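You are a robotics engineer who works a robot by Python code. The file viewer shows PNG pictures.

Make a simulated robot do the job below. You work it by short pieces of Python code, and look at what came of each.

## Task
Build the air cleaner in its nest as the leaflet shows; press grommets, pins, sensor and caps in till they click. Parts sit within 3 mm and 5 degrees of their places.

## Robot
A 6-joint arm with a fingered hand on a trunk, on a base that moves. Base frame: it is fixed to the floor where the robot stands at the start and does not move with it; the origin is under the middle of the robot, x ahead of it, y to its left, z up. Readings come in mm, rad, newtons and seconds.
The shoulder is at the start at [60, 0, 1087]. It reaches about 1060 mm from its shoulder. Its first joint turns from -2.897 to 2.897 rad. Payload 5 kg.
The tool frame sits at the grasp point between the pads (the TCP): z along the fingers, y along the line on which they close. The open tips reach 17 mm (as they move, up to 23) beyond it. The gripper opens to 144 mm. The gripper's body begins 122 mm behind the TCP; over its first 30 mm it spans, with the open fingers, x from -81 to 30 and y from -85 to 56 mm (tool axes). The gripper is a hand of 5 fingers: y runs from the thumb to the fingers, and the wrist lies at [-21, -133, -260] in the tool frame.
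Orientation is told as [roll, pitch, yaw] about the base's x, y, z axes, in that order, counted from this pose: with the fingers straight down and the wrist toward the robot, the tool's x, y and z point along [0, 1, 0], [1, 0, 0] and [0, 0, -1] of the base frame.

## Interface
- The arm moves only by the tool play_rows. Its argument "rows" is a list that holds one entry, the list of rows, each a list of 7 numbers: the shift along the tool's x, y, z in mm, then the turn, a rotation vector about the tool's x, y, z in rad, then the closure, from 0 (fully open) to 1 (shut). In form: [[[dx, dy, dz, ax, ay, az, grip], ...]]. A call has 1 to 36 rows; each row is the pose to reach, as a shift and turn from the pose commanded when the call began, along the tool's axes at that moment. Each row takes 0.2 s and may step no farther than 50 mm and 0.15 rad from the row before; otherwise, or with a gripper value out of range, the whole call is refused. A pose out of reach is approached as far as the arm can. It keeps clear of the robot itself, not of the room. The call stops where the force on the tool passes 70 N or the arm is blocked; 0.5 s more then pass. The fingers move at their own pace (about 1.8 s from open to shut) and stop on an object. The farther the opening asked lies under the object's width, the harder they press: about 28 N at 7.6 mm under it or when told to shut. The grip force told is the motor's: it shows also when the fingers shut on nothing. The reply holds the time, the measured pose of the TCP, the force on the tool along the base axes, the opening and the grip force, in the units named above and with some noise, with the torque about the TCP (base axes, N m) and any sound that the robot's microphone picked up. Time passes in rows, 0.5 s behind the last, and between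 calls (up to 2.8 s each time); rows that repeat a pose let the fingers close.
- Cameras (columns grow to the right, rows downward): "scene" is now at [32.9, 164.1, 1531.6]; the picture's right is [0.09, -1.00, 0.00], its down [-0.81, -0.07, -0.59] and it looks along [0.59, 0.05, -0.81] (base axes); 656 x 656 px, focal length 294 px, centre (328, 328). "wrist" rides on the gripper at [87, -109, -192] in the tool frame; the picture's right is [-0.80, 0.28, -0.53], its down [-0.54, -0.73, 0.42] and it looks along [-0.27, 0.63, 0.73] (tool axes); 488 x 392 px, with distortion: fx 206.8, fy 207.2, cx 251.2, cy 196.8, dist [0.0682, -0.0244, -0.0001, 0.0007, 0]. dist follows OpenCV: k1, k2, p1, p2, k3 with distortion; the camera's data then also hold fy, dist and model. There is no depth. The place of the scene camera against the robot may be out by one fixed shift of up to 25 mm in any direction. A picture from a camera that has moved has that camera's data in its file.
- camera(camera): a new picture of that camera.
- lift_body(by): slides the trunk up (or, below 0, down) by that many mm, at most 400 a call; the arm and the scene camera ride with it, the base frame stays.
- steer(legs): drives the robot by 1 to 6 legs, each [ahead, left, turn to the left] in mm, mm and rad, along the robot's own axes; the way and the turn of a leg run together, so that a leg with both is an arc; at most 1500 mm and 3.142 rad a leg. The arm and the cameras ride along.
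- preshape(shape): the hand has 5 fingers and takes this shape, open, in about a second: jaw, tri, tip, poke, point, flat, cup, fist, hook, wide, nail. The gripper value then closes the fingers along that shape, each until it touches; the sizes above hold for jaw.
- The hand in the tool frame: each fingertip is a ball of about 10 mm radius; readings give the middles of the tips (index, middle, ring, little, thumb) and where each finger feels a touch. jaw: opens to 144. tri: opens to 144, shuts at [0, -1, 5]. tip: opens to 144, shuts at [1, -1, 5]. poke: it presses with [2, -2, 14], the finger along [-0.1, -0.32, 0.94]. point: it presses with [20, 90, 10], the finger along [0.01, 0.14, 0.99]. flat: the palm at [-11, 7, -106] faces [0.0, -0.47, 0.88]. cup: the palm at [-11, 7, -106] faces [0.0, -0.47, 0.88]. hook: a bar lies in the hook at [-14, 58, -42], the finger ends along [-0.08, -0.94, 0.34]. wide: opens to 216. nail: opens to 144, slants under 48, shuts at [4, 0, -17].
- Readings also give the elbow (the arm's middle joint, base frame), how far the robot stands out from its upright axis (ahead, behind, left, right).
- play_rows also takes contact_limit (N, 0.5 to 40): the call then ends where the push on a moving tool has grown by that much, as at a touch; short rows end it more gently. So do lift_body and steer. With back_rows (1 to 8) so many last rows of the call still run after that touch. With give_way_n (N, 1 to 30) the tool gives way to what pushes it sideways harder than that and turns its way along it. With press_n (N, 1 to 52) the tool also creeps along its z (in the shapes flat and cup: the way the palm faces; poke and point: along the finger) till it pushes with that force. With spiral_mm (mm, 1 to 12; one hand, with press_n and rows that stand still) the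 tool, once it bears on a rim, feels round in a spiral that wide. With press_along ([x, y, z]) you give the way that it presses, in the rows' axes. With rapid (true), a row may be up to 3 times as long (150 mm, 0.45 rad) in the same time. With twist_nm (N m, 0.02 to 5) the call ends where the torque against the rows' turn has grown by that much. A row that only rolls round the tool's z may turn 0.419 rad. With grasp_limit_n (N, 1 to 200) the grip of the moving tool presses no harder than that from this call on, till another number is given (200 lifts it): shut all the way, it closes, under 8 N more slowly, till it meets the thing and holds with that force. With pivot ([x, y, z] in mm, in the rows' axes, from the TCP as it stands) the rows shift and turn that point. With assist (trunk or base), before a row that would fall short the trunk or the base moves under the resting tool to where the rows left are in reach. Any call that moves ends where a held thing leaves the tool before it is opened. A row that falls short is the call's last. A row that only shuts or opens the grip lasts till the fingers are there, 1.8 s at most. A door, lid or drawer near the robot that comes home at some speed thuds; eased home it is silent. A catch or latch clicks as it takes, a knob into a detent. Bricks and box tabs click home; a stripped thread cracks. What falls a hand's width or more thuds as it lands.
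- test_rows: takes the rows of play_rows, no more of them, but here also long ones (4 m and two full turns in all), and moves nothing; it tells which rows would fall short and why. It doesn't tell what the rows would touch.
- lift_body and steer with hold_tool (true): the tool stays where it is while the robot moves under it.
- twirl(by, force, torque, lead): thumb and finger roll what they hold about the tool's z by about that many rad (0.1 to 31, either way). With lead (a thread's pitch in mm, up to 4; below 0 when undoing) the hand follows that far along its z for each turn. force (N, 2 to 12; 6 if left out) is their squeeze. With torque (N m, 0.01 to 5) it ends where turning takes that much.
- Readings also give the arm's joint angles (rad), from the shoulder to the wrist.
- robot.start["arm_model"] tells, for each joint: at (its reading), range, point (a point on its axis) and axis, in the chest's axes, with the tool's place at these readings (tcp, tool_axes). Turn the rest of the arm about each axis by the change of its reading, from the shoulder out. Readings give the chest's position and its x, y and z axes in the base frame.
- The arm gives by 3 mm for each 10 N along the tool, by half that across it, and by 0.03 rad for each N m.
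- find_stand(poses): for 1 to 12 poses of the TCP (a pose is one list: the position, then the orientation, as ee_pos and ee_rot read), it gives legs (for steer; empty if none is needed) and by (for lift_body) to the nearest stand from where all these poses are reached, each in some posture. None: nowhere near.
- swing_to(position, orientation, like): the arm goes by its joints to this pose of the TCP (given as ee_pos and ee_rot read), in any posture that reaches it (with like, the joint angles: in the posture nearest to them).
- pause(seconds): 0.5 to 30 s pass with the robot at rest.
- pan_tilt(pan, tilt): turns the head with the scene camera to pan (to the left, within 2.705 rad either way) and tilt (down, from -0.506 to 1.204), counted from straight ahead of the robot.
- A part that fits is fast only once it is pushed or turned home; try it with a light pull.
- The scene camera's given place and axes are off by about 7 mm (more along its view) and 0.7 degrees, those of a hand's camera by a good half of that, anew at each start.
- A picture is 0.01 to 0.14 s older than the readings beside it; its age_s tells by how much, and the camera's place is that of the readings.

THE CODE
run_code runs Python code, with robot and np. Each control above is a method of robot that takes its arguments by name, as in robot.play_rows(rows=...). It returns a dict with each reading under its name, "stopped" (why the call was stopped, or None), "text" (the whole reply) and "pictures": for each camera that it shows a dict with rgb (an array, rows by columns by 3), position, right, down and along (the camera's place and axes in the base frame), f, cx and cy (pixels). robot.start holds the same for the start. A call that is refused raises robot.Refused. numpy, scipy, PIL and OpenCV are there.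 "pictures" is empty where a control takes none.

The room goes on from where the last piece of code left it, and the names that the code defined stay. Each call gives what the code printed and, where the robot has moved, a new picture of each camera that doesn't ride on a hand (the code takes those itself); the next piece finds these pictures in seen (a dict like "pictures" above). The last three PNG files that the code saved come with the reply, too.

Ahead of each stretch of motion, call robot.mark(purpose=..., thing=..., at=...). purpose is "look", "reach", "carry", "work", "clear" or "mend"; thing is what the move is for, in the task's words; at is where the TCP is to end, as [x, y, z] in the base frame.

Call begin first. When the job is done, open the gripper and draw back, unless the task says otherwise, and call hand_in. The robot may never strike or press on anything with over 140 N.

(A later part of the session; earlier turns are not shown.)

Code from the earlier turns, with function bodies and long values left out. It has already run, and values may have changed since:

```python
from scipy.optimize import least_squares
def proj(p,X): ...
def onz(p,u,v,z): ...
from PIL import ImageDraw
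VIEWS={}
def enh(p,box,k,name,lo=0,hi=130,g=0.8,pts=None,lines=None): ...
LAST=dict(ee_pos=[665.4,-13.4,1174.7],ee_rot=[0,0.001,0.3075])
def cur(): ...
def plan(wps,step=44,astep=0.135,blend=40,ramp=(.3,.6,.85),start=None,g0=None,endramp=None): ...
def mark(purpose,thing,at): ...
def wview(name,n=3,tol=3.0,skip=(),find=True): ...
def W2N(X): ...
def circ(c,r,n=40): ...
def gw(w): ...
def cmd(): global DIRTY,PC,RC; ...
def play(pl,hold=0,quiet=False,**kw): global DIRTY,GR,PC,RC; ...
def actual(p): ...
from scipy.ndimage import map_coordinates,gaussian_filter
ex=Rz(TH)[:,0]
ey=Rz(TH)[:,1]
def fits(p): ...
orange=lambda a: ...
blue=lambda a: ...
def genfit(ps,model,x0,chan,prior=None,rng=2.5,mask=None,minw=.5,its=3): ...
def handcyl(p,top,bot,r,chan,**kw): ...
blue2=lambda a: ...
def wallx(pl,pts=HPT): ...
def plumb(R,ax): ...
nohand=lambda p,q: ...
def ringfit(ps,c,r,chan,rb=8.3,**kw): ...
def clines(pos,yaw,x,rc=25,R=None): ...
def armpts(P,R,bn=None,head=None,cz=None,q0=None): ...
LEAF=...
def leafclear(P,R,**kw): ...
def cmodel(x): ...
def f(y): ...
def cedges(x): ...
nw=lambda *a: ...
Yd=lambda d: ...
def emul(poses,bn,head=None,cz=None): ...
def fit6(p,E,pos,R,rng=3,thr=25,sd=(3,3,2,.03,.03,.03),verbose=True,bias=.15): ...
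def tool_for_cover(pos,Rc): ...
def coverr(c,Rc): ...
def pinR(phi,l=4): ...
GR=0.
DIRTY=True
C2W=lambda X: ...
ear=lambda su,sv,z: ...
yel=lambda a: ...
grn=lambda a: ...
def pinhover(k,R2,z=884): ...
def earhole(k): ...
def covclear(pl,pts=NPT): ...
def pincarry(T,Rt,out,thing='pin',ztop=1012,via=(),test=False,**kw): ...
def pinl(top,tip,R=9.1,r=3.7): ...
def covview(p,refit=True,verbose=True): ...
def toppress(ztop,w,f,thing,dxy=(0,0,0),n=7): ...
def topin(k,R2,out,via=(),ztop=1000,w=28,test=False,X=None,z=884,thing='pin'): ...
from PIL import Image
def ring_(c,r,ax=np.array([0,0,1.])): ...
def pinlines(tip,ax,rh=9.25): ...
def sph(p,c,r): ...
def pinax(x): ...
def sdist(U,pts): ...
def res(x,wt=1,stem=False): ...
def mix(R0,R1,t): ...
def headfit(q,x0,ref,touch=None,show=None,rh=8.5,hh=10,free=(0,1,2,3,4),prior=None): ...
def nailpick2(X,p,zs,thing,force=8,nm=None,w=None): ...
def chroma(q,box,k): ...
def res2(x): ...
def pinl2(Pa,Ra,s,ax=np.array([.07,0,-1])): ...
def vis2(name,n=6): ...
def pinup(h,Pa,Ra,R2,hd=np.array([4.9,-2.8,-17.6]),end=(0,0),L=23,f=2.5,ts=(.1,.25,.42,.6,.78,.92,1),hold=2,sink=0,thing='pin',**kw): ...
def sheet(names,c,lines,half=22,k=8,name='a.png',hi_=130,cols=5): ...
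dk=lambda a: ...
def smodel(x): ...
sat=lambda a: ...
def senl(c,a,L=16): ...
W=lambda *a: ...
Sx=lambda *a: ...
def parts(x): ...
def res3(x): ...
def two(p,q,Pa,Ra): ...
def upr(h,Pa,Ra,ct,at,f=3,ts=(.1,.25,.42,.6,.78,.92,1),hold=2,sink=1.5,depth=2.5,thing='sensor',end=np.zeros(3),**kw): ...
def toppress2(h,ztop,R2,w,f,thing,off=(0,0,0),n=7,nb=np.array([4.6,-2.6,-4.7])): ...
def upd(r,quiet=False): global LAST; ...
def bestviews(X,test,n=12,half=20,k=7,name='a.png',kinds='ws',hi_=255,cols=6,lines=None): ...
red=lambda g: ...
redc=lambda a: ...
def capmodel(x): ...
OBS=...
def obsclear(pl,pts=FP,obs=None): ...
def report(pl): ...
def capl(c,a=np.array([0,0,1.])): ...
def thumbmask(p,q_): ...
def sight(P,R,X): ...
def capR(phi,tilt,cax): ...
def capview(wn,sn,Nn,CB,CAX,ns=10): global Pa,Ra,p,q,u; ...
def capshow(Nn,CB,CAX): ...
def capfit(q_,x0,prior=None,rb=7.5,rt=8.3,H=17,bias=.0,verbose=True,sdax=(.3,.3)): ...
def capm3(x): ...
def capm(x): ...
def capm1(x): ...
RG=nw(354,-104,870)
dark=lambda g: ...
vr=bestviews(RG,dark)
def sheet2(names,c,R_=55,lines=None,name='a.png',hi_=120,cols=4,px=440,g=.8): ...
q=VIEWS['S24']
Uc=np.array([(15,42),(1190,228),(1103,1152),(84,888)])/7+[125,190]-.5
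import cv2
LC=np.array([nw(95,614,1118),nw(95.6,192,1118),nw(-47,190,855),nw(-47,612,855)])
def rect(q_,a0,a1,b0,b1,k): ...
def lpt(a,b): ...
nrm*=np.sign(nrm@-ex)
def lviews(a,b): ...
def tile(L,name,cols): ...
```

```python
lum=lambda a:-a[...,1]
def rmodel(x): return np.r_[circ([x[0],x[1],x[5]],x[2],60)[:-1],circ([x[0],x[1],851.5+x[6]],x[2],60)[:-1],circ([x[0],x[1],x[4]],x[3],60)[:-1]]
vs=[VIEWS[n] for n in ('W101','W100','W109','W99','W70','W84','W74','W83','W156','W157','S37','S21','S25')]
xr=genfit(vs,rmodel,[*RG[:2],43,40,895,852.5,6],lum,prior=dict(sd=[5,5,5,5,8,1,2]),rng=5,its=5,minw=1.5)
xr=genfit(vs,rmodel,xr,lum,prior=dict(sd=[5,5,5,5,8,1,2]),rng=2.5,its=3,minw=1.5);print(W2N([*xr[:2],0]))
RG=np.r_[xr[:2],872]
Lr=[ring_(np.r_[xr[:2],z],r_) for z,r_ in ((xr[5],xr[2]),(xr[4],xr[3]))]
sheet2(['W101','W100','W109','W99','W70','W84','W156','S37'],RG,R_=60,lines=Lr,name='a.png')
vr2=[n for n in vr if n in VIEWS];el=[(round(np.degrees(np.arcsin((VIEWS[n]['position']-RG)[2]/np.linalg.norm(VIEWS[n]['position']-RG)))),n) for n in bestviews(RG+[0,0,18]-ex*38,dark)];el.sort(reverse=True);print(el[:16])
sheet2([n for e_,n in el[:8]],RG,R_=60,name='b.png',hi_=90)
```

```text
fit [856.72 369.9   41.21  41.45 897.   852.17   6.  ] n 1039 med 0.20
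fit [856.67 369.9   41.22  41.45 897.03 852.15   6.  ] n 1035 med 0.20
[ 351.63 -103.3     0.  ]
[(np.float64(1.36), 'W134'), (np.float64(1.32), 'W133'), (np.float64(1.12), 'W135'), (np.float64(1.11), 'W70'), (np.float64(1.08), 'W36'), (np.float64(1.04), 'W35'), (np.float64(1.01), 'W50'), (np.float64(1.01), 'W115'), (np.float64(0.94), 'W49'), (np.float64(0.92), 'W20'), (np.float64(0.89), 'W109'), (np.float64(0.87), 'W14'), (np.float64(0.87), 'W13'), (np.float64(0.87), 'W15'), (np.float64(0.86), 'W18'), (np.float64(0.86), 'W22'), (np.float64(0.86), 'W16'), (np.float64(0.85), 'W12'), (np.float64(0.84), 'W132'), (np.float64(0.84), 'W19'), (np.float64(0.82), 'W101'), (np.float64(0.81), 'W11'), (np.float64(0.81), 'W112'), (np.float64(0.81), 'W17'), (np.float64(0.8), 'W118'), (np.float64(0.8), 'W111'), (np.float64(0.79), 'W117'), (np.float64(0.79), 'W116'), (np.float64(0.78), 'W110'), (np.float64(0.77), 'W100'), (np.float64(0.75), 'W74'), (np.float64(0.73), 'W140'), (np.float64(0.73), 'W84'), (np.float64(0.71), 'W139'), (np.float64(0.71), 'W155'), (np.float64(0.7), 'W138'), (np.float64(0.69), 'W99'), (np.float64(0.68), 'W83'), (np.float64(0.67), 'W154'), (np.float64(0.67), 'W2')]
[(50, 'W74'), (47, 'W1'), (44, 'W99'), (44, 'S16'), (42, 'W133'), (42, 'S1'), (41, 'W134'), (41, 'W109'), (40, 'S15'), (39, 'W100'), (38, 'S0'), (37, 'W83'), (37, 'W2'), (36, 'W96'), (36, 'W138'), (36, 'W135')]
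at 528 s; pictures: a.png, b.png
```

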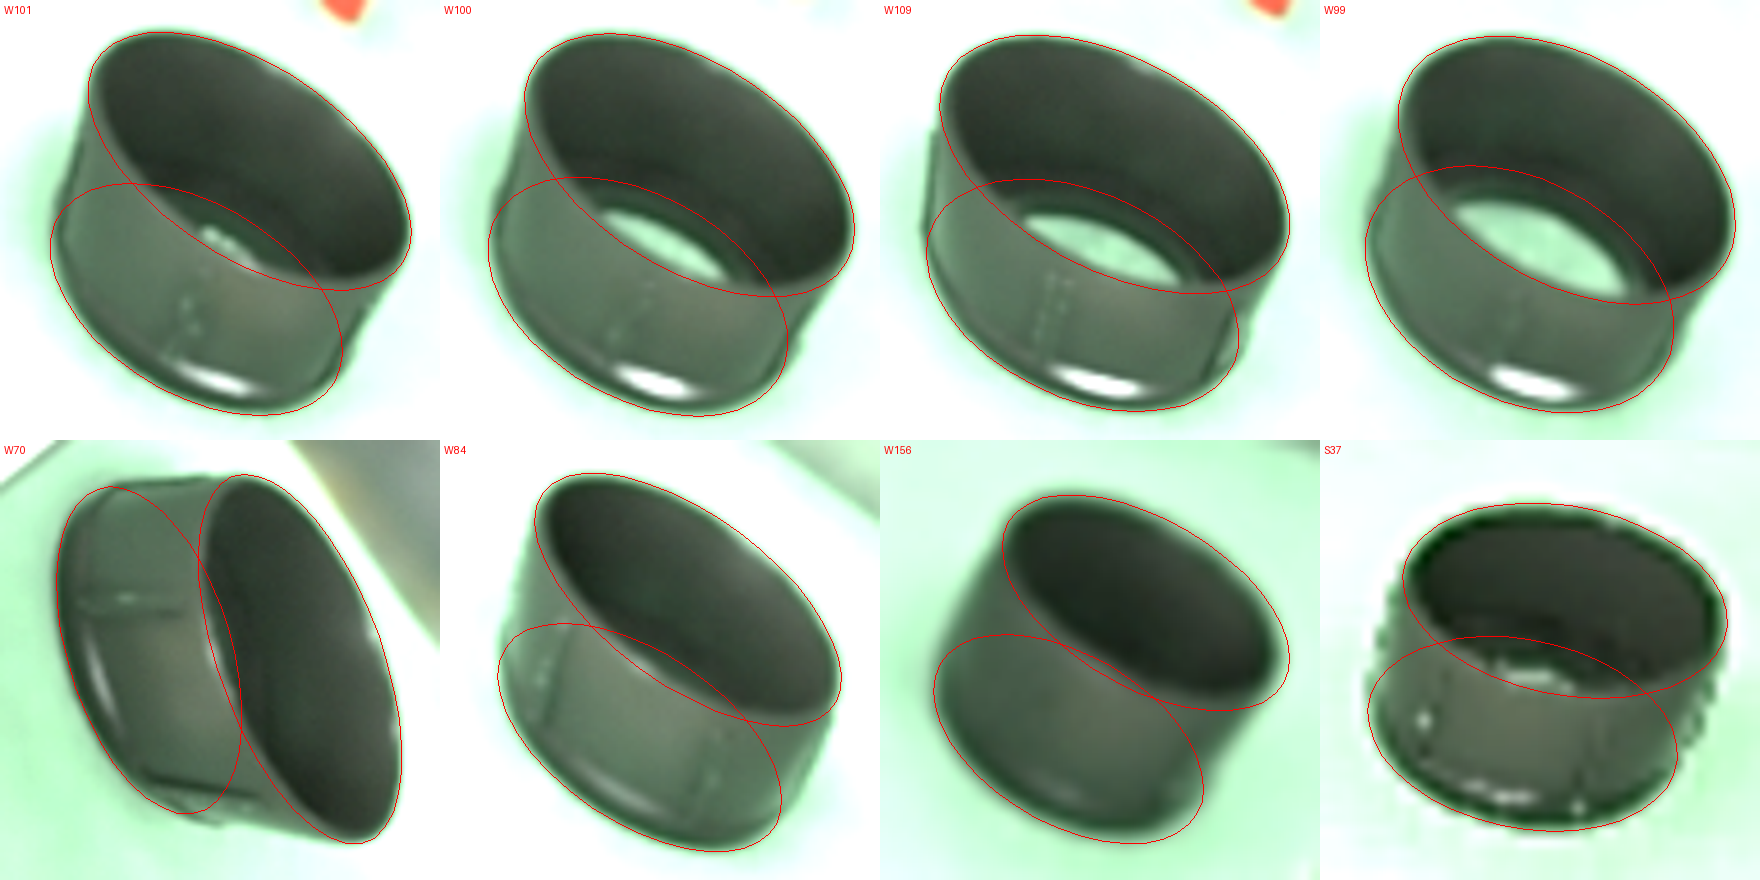

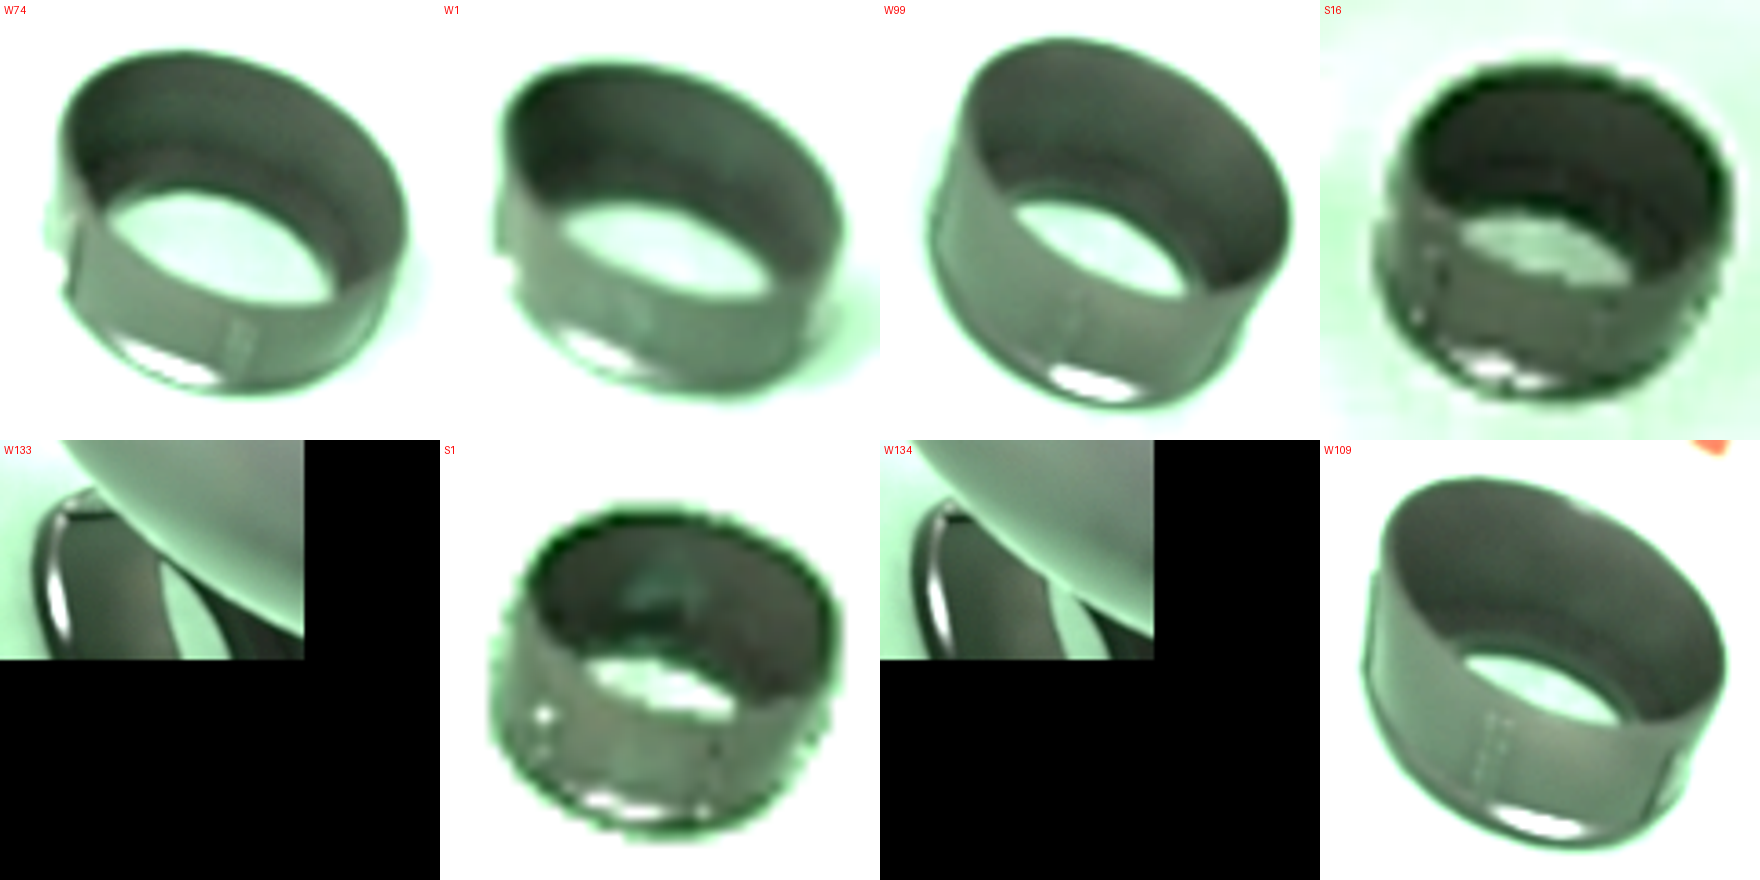

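```python
def unwrap(q_,c,r_,z0,z1,k=4):
    A,Z=np.meshgrid(np.radians(np.arange(0,360,1/k)),np.linspace(z1,z0,int((z1-z0)*k*.8)))
    n_=np.cos(A)[...,None]*ex+np.sin(A)[...,None]*ey;X=np.r_[c[:2],0]+r_*n_+Z[...,None]*np.array([0,0,1.])
    U=proj(q_,X.reshape(-1,3)).reshape(*A.shape,2).astype(np.float32);a=cv2.remap(q_['rgb'],U[...,0],U[...,1],cv2.INTER_CUBIC).astype(float)
    a[((q_['position']-X)*n_).sum(-1)<0]=0;return (255*np.clip((a-10)/70,0,1)).astype(np.uint8)
tile([(n,unwrap(VIEWS[n],RG,41.5,851.5,897)) for n in ('W109','W101','W70','W65','W112','W84','S37')],'a.png',1)
# leaflet top view stack
ref=rect(VIEWS['W53'],320,368,234,282,12);acc=[];g0=cv2.cvtColor(ref,cv2.COLOR_RGB2GRAY).astype(np.float32)
for sc,n in lviews(345,258)[:26]:
    a=rect(VIEWS[n],312,376,226,290,12);g1=cv2.cvtColor(a,cv2.COLOR_RGB2GRAY).astype(np.float32)
    m_=cv2.matchTemplate(g1,g0,cv2.TM_CCOEFF_NORMED);y_,x_=np.unravel_index(m_.argmax(),m_.shape);Wm=np.array([[1,0,x_],[0,1,y_]],np.float32)
    try: cc,Wm=cv2.findTransformECC(g0,g1,Wm,cv2.MOTION_AFFINE,(3,80,1e-6),None,5)
    except Exception: continue
    if cc>.93: acc.append(cv2.warpAffine(a,Wm,g0.shape[::-1],flags=cv2.INTER_CUBIC+cv2.WARP_INVERSE_MAP).astype(float))
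print(len(acc));m_=np.mean(acc,0);sh=m_+2.0*(m_-gaussian_filter(m_,(9,9,0)))
im=Image.fromarray(np.clip(np.hstack([m_,sh])*1.4,0,255).astype(np.uint8));im.save('b.png')
CC=nw(0,-33.6,985.7)
L=[ring_(np.r_[CC[:2],z],26.2) for z in (956.3,985.7)]
sheet2(['W110','W114','W116','W121','W125','W138','W133','S37'],CC-[0,0,15],R_=42,lines=L,name='c.png',hi_=130)
```

```text
23
at 528 s; pictures: a.png, b.png, c.png
```

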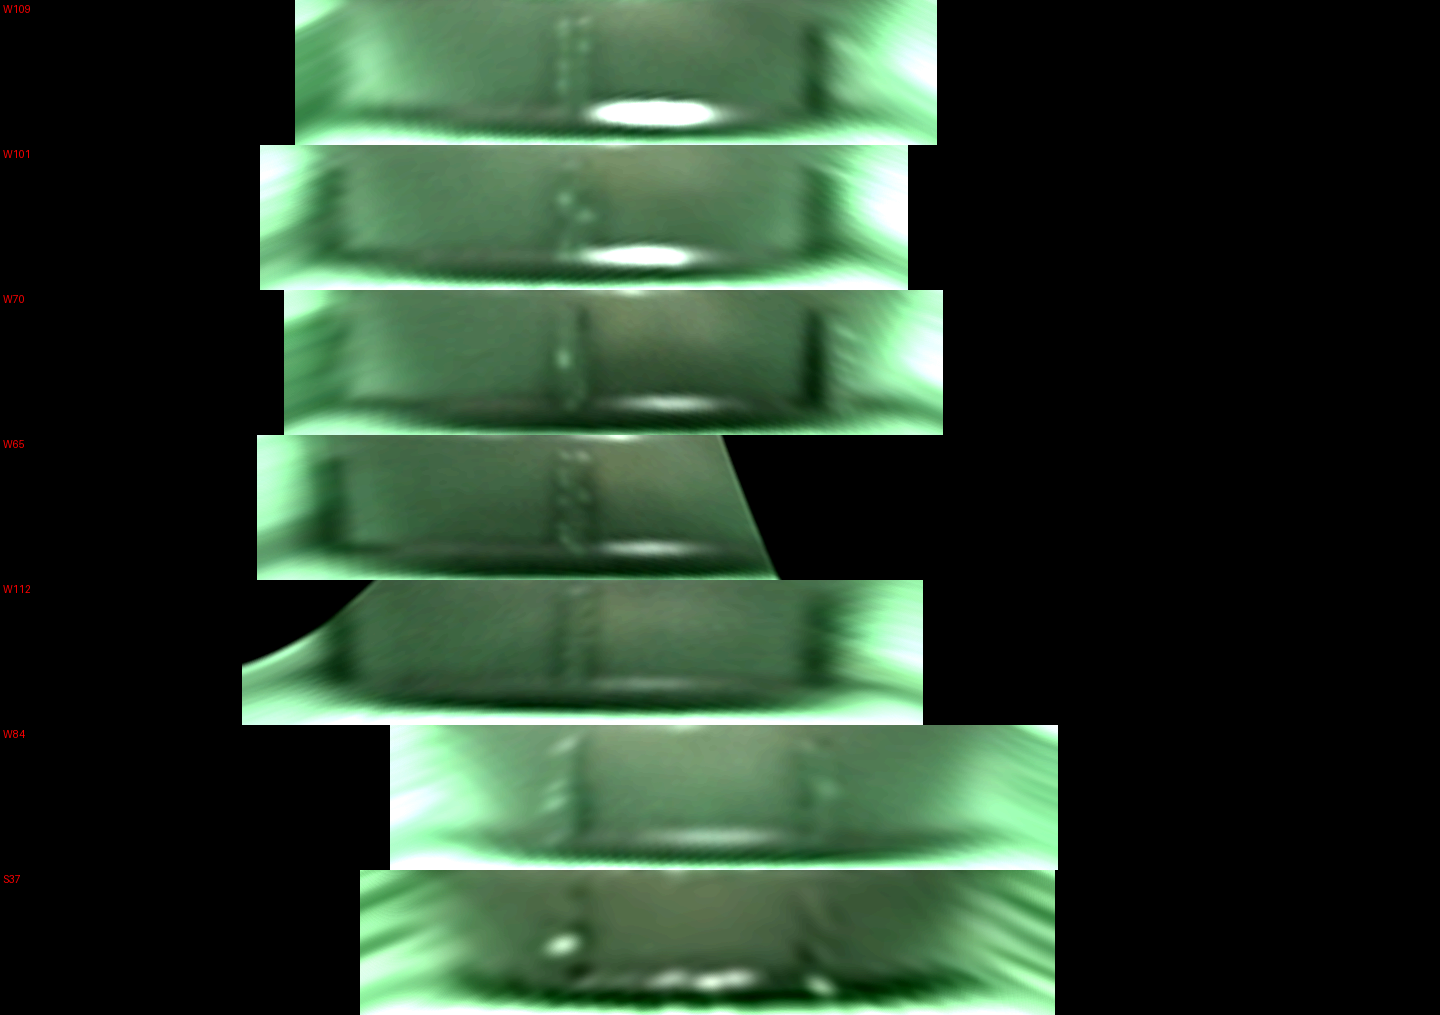

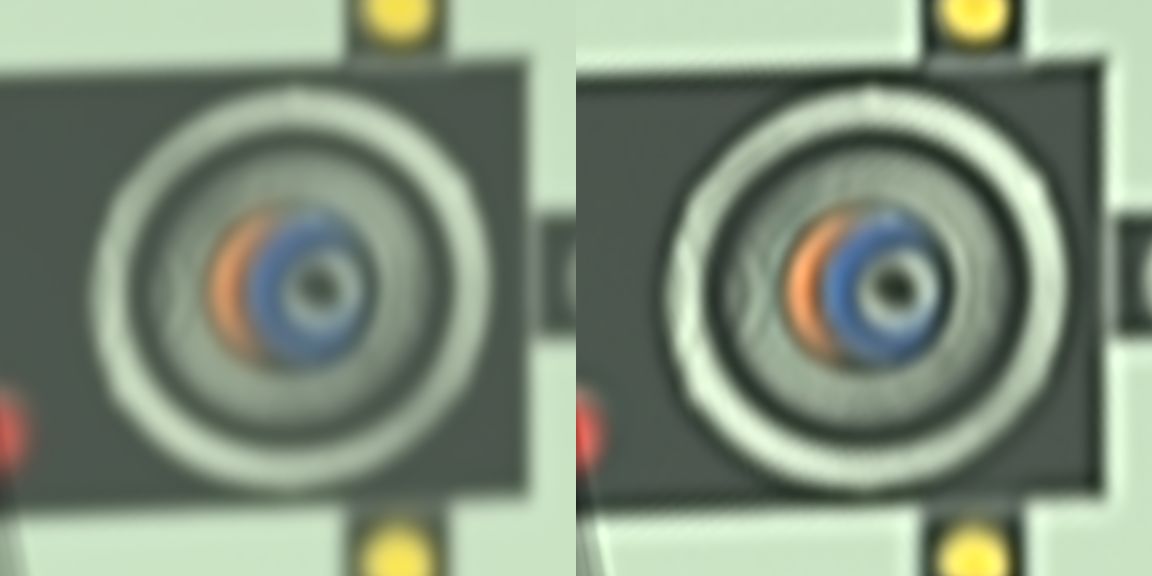

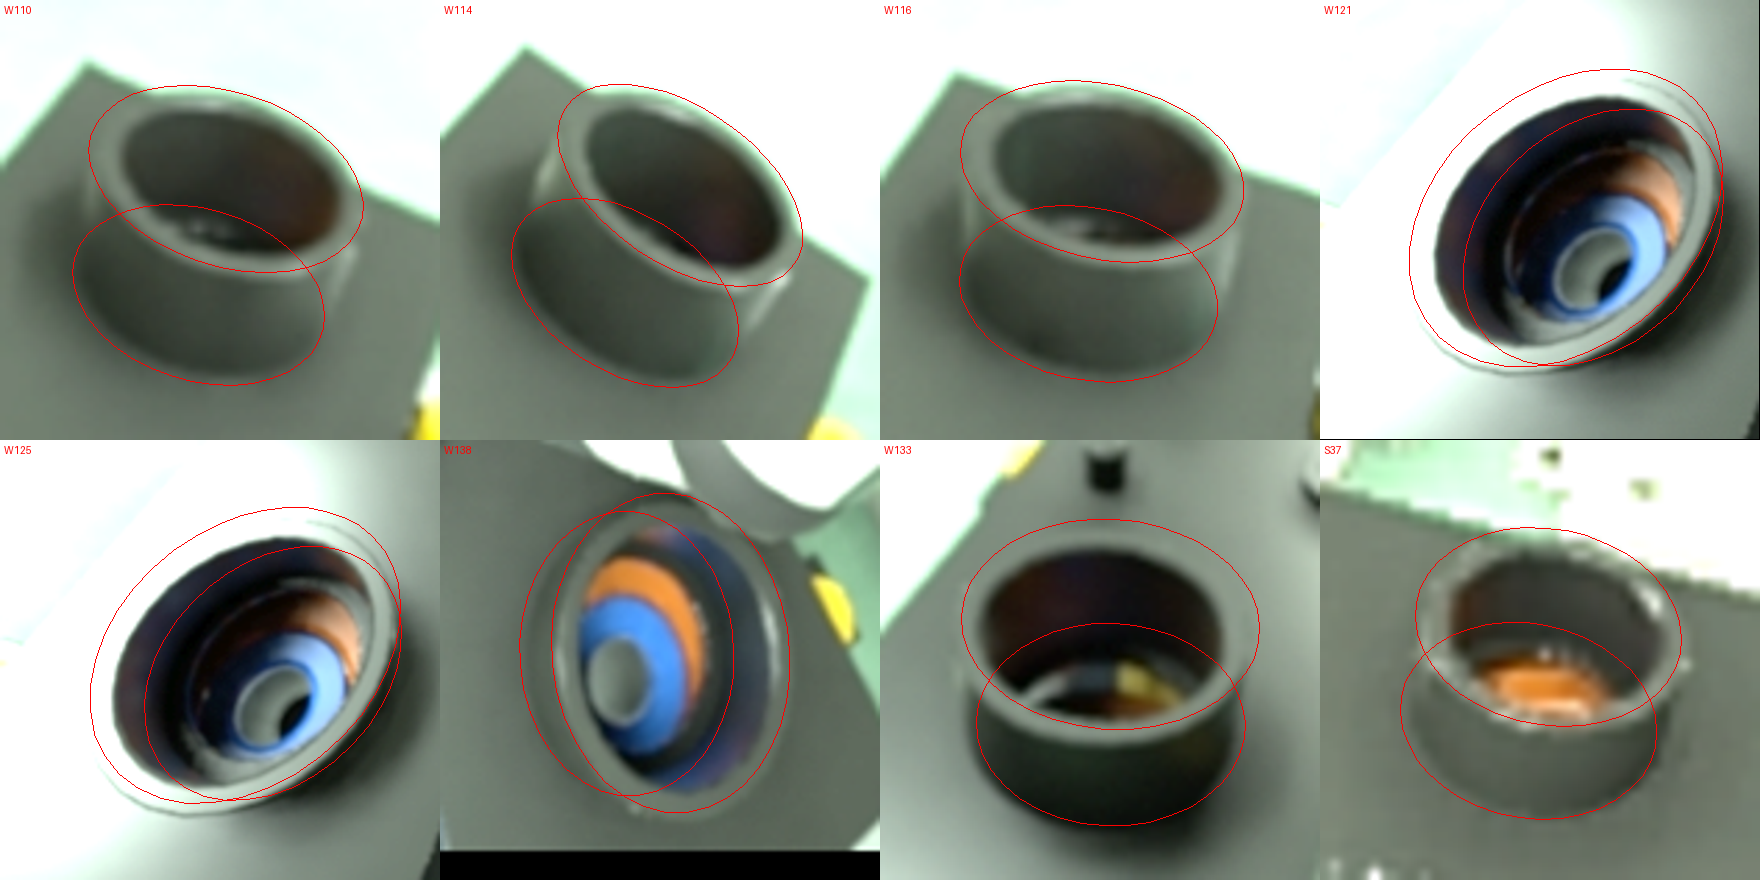

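```python
def circfit(vs,x0,chan,sign,free,rng=3,ang=None,minw=.6,its=4):
    x=np.array(x0,float);A=np.radians(np.arange(0,360,5.));Nn=np.cos(A)[:,None]*ex+np.sin(A)[:,None]*ey
    mod=lambda x:x[:3]+x[3]*Nn
    for it in range(its):
        O=[]
        for v in vs:
            g=gaussian_filter(chan(v['rgb'].astype(float)),.5);U=proj(v,mod(x));U2=proj(v,mod(x)+Nn*.5);Tn=np.roll(U,-1,0)-np.roll(U,1,0)
            for i in range(len(A)):
                if ang is not None and not ang(v,Nn[i],x): continue
                n=np.array([Tn[i,1],-Tn[i,0]]);n/=np.linalg.norm(n);n*=np.sign(n@(U2[i]-U[i]))
                if not(5<U[i,0]<g.shape[1]-6 and 5<U[i,1]<g.shape[0]-6): continue
                s_=np.arange(-rng,rng+.01,.1);w=sign*np.gradient(map_coordinates(g,[U[i,1]+s_*n[1],U[i,0]+s_*n[0]],order=1))
                if w.max()<minw: continue
                w=np.clip(w-w.max()*.5,0,None);O.append((v,i,U[i]+n*(w*s_).sum()/w.sum(),n))
        def f(y):
            xx=x.copy();xx[list(free)]=y;Us={id(v):proj(v,mod(xx)) for v in vs};return np.array([(Us[id(v)][i]-u_)@n for v,i,u_,n in O])/.3
        o=least_squares(f,x[list(free)],loss='cauchy');x[list(free)]=o.x
    print('circ',W2N(x[:3]),'r %.2f'%x[3],'n',len(O),'med %.2f'%(np.median(np.abs(o.fun))*.3));return x
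gr=lambda a:a[...,1]
xc=circfit([VIEWS[n] for n in ('W110','W114','W116','W121','W125','W129','W127','W138','W139')],[*nw(-.3,-35,984.5),22],gr,1,(0,1,2,3),minw=.3)
far=lambda v,n,x:n@((x[:3]-v['position'])*[1,1,0])/np.linalg.norm((x[:3]-v['position'])[:2])>.8
for n in ('W74','W99','W109','W100'):
    xh=circfit([VIEWS[n]],[*RG[:2],851.5,28],gr,-1,(3,),ang=far,rng=4)
CC=xc[:3].copy()
L=[ring_(np.r_[CC[:2],z],r_) for z,r_ in ((956.3,26.5),(CC[2],26.5),(CC[2],xc[3]))]
sheet2(['W110','W114','W116','W121','W125','W138','W139','S37'],CC-[0,0,15],R_=42,lines=L,name='c.png',hi_=130)
```

```text
circ [ -0.12 -35.42 984.31] r 21.97 n 645 med 0.51
circ [ 351.63 -103.3   851.5 ] r 27.90 n 15 med 0.07
circ [ 351.63 -103.3   851.5 ] r 28.58 n 15 med 0.09
circ [ 351.63 -103.3   851.5 ] r 27.71 n 15 med 0.06
circ [ 351.63 -103.3   851.5 ] r 28.90 n 15 med 0.11
at 528 s; pictures: c.png
```

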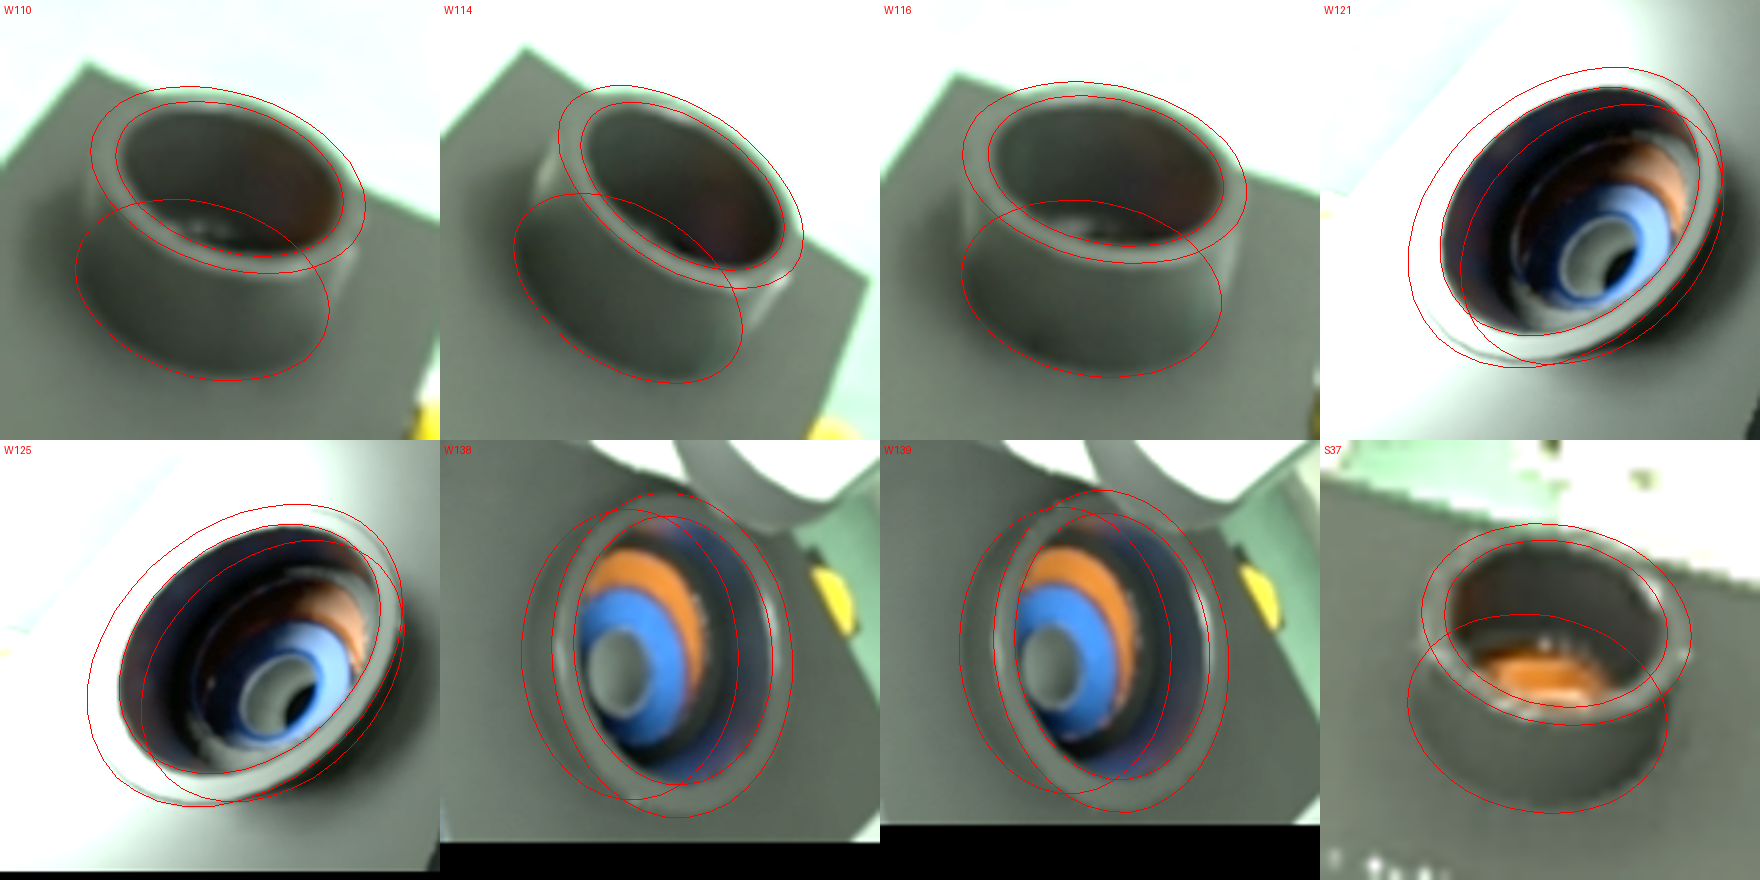

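```python
OBS[2]=(nw(-30.6,31.4,0),8.4,973.5);OBS[3]=(nw(0,-35.2,0),26.3,984.5);OBS[4]=(RG,42,897.5)
RR=Yd(-6.5);RPl=Yd(-30)
for P_,R_ in ((np.r_[RG[:2],935],RR),(np.r_[RG[:2],888],RR),(np.r_[CC[:2],1040],RPl),(np.r_[CC[:2],992],RPl)): print(armpts(P_,R_)[:2],leafclear(P_,R_)[2:])
P,R=cmd();P=np.r_[P[:2],LAST['ee_pos'][2]-1];T=np.r_[RG[:2],938]
pl=[(P+[0,0,3],R,GR)]+plan([(P+[0,0,48],R,gw(6)),(nw(130,-20,1015),None,gw(50)),(np.r_[T[:2],965],RR,gw(120)),(T,None,None)],start=(P+[0,0,3],R),blend=[22,60,25],step=46,ramp=(.35,.7),endramp=(.3,.7))
assert report(pl)
```

```text
(array([-0.22,  0.46,  0.  ,  1.39, -0.54,  0.82,  0.32]), np.float64(3.932543230841567e-12)) (np.float64(506.45944890421225), np.float64(331.388556166845), np.float64(214.56047053332037))
(array([-0.22,  0.49,  0.  ,  1.46, -0.55,  0.71,  0.41]), np.float64(7.793911050532742e-13)) (np.float64(497.7341024875028), np.float64(323.1990661775394), np.float64(210.30582100090615))
(array([-0.82, -0.28,  0.  ,  1.99, -1.12,  1.58,  1.02]), np.float64(3.0619836758304537e-13)) (np.float64(554.0562670688804), np.float64(340.6449059242643), np.float64(177.18133477499234))
(array([-0.82, -0.26,  0.  ,  2.09, -1.1 ,  1.46,  1.14]), np.float64(4.908097759993064e-13)) (np.float64(554.0562663088803), np.float64(317.57252124373747), np.float64(155.1245096913266))
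n 14 maxerr 0.0 q end [-0.22  0.46  0.    1.39 -0.54  0.83  0.32] min|q5| 0.83 max q3 2.15 min q3 1.36 maxstep 0.12
every row is in reach leaf [507. 273. 110.] wall (np.float64(430.45470318831553), np.int64(12), np.int64(2)) obs [1, 16, 42, 43, 48, 54, 72, 99, 124, 102, 87, 76, 57, 44] cover [149.4, 179.4, 212.3, 225.6, 223.3]
[[-29, 27, 970], [-29, 27, 985], [-21, 25, 1012], [19, 13, 1015], [59, 1, 1015], [99, -11, 1014], [139, -24, 1011], [179, -38, 1004], [217, -53, 995], [256, -67, 987], [294, -82, 978], [333, -96, 969], [352, -103, 951], [352, -103, 938]]
at 528 s; pictures: scene
```

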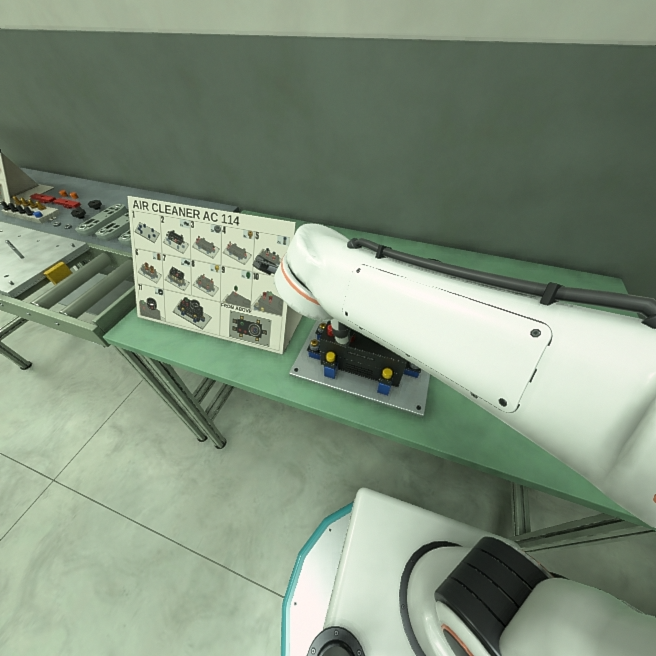

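```python
mark('reach','ring',np.r_[RG[:2],890]);r=play(pl,quiet=True)
r=upd(robot.preshape(shape='tri'));GR=0.0;print(r['fingertips'])
p=vis2('W161',8);Pa,Ra=actual(p)
xr2=genfit([p],lambda x:rmodel(np.r_[x,xr[2:]]),xr[:2],lum,rng=3,minw=1.5,mask=lambda p_,q_:nohand(p_,q_) if 'nohand' in globals() else True);print(W2N([*xr2,0]),Ra.T@(np.r_[xr2,897]-Pa))
enh(p,(100,120,400,392),3.5,'a.png',0,200,lines=[ring_(np.r_[xr2,z],r_) for z,r_ in ((852,41.2),(897,41.45),(851.5,28))])
```

```text
t 532.7 pos [857.6, 371.3, 939.4] rot [-0.001, 0.0, 0.178] F [-0.7, -0.1, 0.7] T [0.0, -0.02, -0.03] w 137.1 gf 0.0 q [-0.216, 0.452, 0.0, 1.386, -0.538, 0.829, 0.314] chest z 969.5  
[[10.8, 81.3, 5.3], [-12.3, 76.6, 6.2], [-36.1, -9.9, -78.3], [-51.4, -11.5, -88.2], [-0.7, -83.1, 2.1]]
W161 [] d [0. 0. 0.] [0. 0. 0.] rms 0.00 bad [] actual-cmd [0.93 1.4  1.4 ]
fit [855.74 368.89] n 73 med 0.19
[ 350.46 -104.      0.  ] [-2.01 -2.23 42.4 ]
at 533 s; pictures: scene, a.png
```

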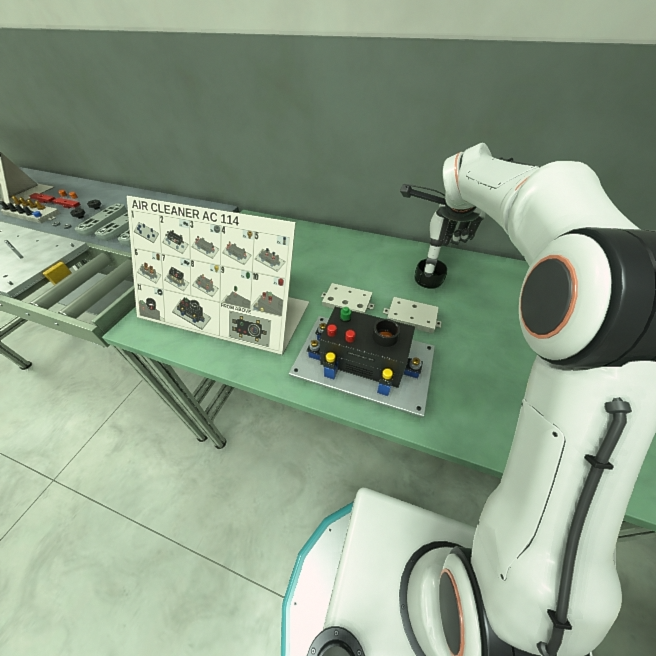

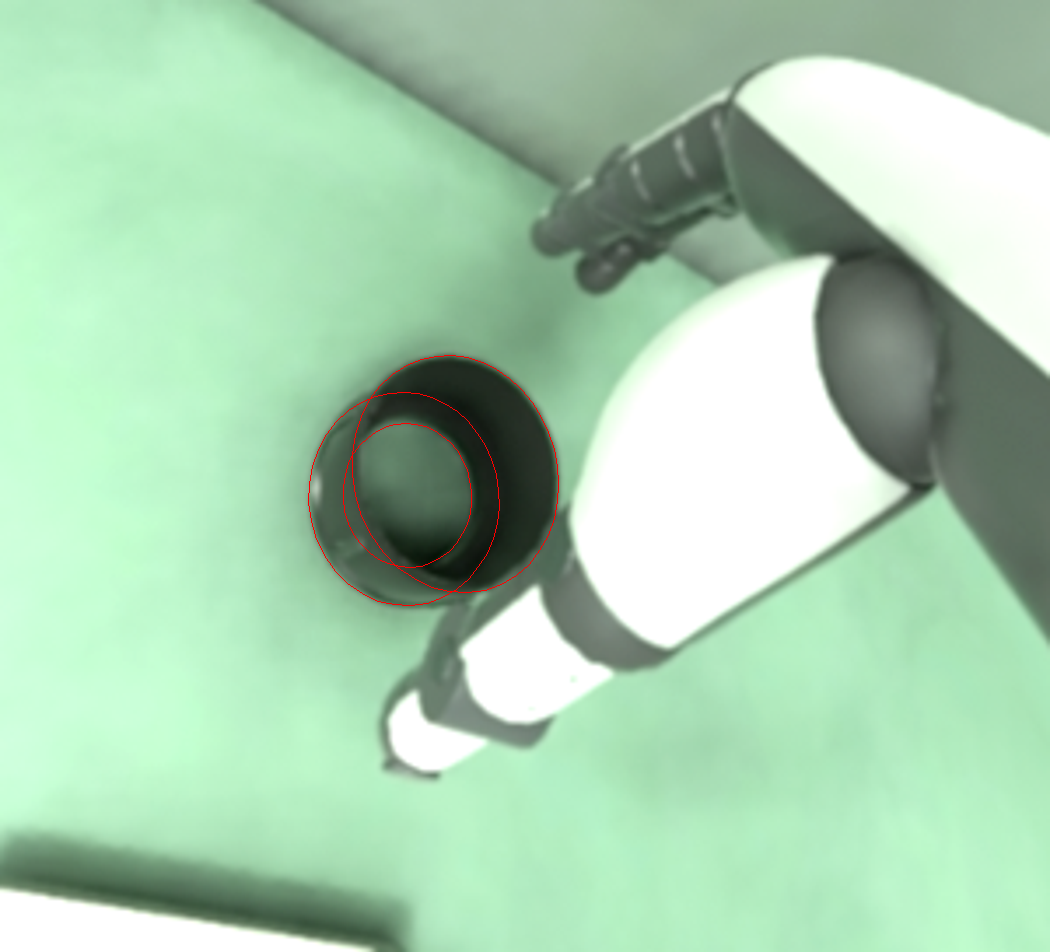

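```python
P,R=cmd();off=np.r_[xr2,884]-(Pa+Ra@np.array([-.5,-.7,5.]));T=P+off+[0.3,0.3,0.6];print(off)
pl=plan([(T+[0,0,30],R,gw(112)),(T,None,gw(99))],start=cmd(),step=18,blend=8,ramp=(.6,),endramp=(.25,.55))
r=play(pl+[(T,R,gw(95))]+[(T,R,1.0)]*3,grasp_limit_n=12)
p=vis2('W162',8);Pa,Ra=actual(p);print(r['fingertips'])
xr3=genfit([p],lambda x:rmodel(np.r_[x,xr[2:]]),xr2,lum,rng=3,minw=1.5,mask=nohand);RT_=Ra.T@(np.r_[xr3,851.5]-Pa);print(W2N([*xr3,0]),RT_)
enh(p,(150,150,350,340),5,'a.png',0,200,lines=[ring_(np.r_[xr3,z],r_) for z,r_ in ((852,41.2),(897,41.45),(851.5,28))])
```

```text
[ -1.26  -1.79 -50.4 ]
t 536.7 pos [855.3, 368.9, 888.0] rot [0.001, 0.0, 0.178] F [0.2, -0.3, 0.3] T [0.01, 0.01, 0.02] w 75.4 gf 12.4 q [-0.215, 0.476, 0.0, 1.478, -0.552, 0.7, 0.412] chest z 969.5  
  >> ['mean force: [0.07, -0.12, 0.07]', 'touch: [[10.5, 40.6, 6.0], [-10.2, 40.7, 5.3], -, -, [0.7, -40.7, 4.4]]', "joints allow a turn about the tool's z of: [1.396, -1.745]"]
   err [-0.41  0.49 -0.2 ] [0.98 0.18 0.14] tips [11.9, 48.1, 5.8] [0.1, -49.9, 4.0]
W162 [] d [0. 0. 0.] [0. 0. 0.] rms 0.00 bad [] actual-cmd [-0.41  0.49 -0.2 ]
[[11.9, 48.1, 5.8], [-11.3, 47.9, 5.1], [-35.0, -7.3, -93.2], [-52.0, -8.5, -99.2], [0.1, -49.9, 4.0]]
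fit [857.67 369.34] n 42 med 0.20
[ 352.43 -104.13    0.  ] [ 0.01  2.41 36.5 ]
at 537 s; pictures: scene, a.png
```

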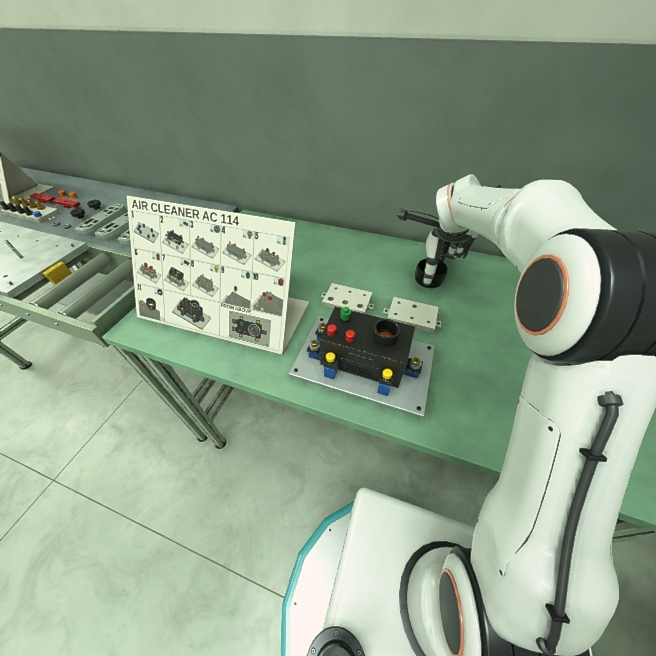

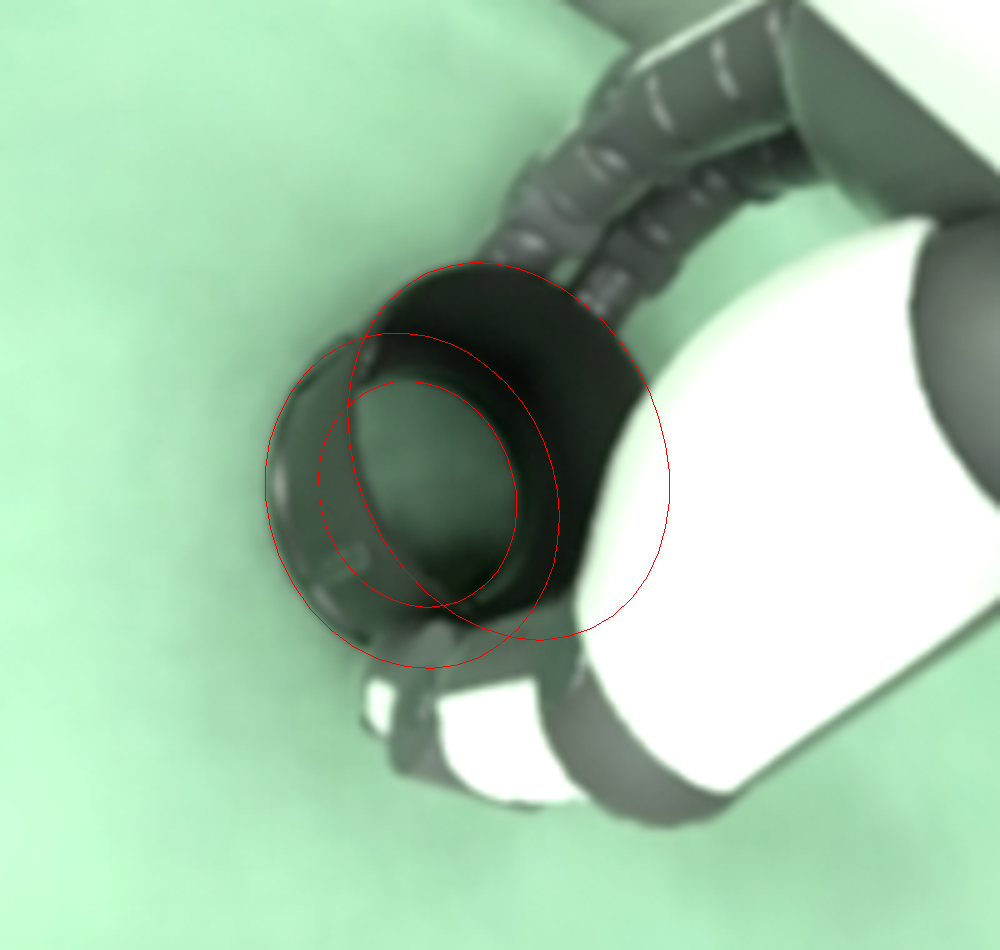

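```python
print(RT_, CC, W2N(CC), xr, OBS, W2N(cur()[0]), cmd(), DIRTY)
print(LAST['text'])
```

```text
[ 0.01  2.41 36.5 ] [500.24 333.9  984.31] [ -0.12 -35.42 984.31] [856.67 369.9   41.22  41.45 897.03 852.15   6.  ] [(array([494.04, 429.35, 962.19]), 10.4, 986.3), (array([442.71, 428.69,   0.  ]), 8.4, 973.2), (array([451.85, 389.15,   0.  ]), 8.4, 973.5), (array([500.29, 334.14,   0.  ]), 26.3, 984.5), (array([856.67, 369.9 , 872.  ]), 42, 897.5)] [ 350.04 -103.87  888.  ] (array([855.71, 368.41, 888.2 ]), array([[-0.18,  0.98,  0.  ],
       [ 0.98,  0.18,  0.  ],
       [-0.  , -0.  , -1.  ]])) False
time_s: 536.7
ee_pos: [855.3, 368.9, 888.0]
ee_rot: [0.001, 0.0, 0.178]
wrist_force: [0.2, -0.3, 0.3]
mean force: [0.07, -0.12, 0.07]
ft_torque: [0.01, 0.01, 0.02]
width: 75.4
gripper_force: 12.4
shape: tri
fingertips: [[11.9, 48.1, 5.8], [-11.3, 47.9, 5.1], [-35.0, -7.3, -93.2], [-52.0, -8.5, -99.2], [0.1, -49.9, 4.0]]
touch: [[10.5, 40.6, 6.0], [-10.2, 40.7, 5.3], -, -, [0.7, -40.7, 4.4]]
joint angles: [-0.215, 0.476, 0.0, 1.478, -0.552, 0.7, 0.412]
elbow: [386.0, 125.0, 1266.3]
joints allow a turn about the tool's z of: [1.396, -1.745]
trunk travel left (down, up): [-379.0, 211.0]
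robot x, y, heading: [156.2, 7.7, 0.31]
stands out: [869.0, 319.0, 319.0, 319.0]
chest position: [158.7, 7.5, 969.5]
chest axes: [[0.9519, 0.3064, -0.0014], [-0.3064, 0.9519, -0.0008], [0.0011, 0.0012, 1.0]]
head pan, tilt: [0.33, 0.85]
at 537 s; pictures: none, as the robot has not moved
```

```python
RPl=Yd(-30)
P0,R0_=cmd()
Ph=np.r_[CC[:2],992.5]-RPl@RT_
print(W2N(Ph))
wps=[(P0+[0,0,60],R0_,1.0),(nw(190,-72,1046),mix(R0_,RPl,.55),1.0),(np.r_[Ph[:2],1046],RPl,1.0),(Ph,RPl,1.0)]
pl=plan(wps,start=cmd(),blend=[40,60,12],step=40,ramp=(.2,.45,.75),endramp=(.15,.3,.55,.8))
print(len(pl));report(pl)
print([ (W2N(P+R@RT_)).round().astype(int).tolist() for P,R,g in pl])
```

```text
[  -2.21  -34.22 1029.  ]
16
n 16 maxerr 0.0 q end [-0.83 -0.28  0.    2.02 -1.12  1.56  1.05] min|q5| 0.72 max q3 2.02 min q3 1.42 maxstep 0.09
every row is in reach leaf [501. 303. 145.] wall (np.float64(429.1085649980637), np.int64(0), np.int64(2)) obs [2, 19, 46, 72, 94, 117, 142, 131, 108, 87, 74, 69, 66, 64, 54, 48] cover [61.7, 57.0, 55.3, 45.5, 40.0]
[[350, -104, 896], [350, -104, 912], [346, -104, 939], [321, -99, 966], [290, -92, 985], [259, -86, 1004], [228, -80, 1022], [194, -73, 1036], [159, -66, 1044], [123, -59, 1046], [86, -52, 1046], [50, -44, 1046], [21, -39, 1046], [1, -35, 1044], [-2, -34, 1035], [-2, -34, 1029]]
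[[353, -105, 859], [353, -105, 876], [348, -104, 903], [323, -99, 929], [292, -93, 948], [261, -87, 967], [230, -80, 986], [196, -74, 1000], [161, -67, 1008], [125, -60, 1010], [89, -53, 1010], [52, -46, 1010], [23, -40, 1010], [3, -36, 1008], [0, -35, 998], [0, -35, 992]]
at 537 s; pictures: scene
```

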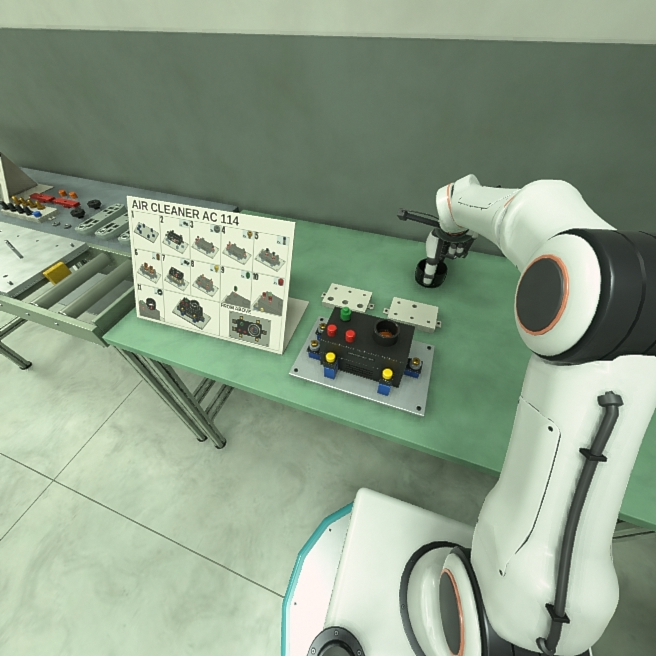

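```python
mark('carry','ring',np.r_[Ph[:2],992.8])
r=play(pl,hold=2)
print(r['text'])
p=wview('W163',6,find=False)
Pa,Ra=actual(p) if 'd' in p else cur()
rb=Pa+Ra@RT_;ax=-Ra[:,2]
L=[ring_(rb,41.4,ax),ring_(rb+ax*45.5,41.4,ax),ring_(CC,26.2),ring_(CC,22)]
enh(p,(0,0,488,392),3,'a.png',0,200)
enh(p,(0,0,488,392),3,'b.png',0,130,lines=L)
```

```text
t 541.1 pos [497.8, 333.0, 1029.6] rot [-0.002, 0.004, -0.231] F [-0.7, 0.1, -0.2] T [-0.02, 0.01, 0.01] w 75.3 gf 12.1 q [-0.82, -0.278, 0.0, 2.016, -1.112, 1.566, 1.044] chest z 970.2  
  >> ['mean force: [0.02, 0.01, -0.93]', 'touch: [[9.8, 40.8, 6.7], [-11.1, 39.7, 4.8], -, -, [1.1, -40.6, 4.2]]', "joints allow a turn about the tool's z of: [1.571, -2.967]"]
   err [-0.09 -1.45  0.6 ] [-1.03  4.35  1.3 ] tips [12.0, 48.5, 6.5] [0.1, -49.9, 4.0]
time_s: 541.1
ee_pos: [497.8, 333.0, 1029.6]
ee_rot: [-0.002, 0.004, -0.231]
wrist_force: [-0.7, 0.1, -0.2]
mean force: [0.02, 0.01, -0.93]
ft_torque: [-0.02, 0.01, 0.01]
width: 75.3
gripper_force: 12.1
shape: tri
fingertips: [[12.0, 48.5, 6.5], [-12.2, 48.4, 6.8], [-35.0, -5.5, -93.0], [-52.0, -8.5, -99.2], [0.1, -49.9, 4.0]]
touch: [[9.8, 40.8, 6.7], [-11.1, 39.7, 4.8], -, -, [1.1, -40.6, 4.2]]
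joint angles: [-0.82, -0.278, 0.0, 2.016, -1.112, 1.566, 1.044]
elbow: [190.9, -28.7, 1322.9]
joints allow a turn about the tool's z of: [1.571, -2.967]
trunk travel left (down, up): [-379.0, 211.0]
robot x, y, heading: [156.2, 7.7, 0.31]
stands out: [506.0, 319.0, 366.0, 319.0]
chest position: [157.2, 7.3, 970.2]
chest axes: [[0.9519, 0.3064, -0.0002], [-0.3064, 0.9519, -0.0009], [-0.0001, 0.0009, 1.0]]
head pan, tilt: [0.33, 0.85]
at 541 s; pictures: scene, a.png, b.png
```

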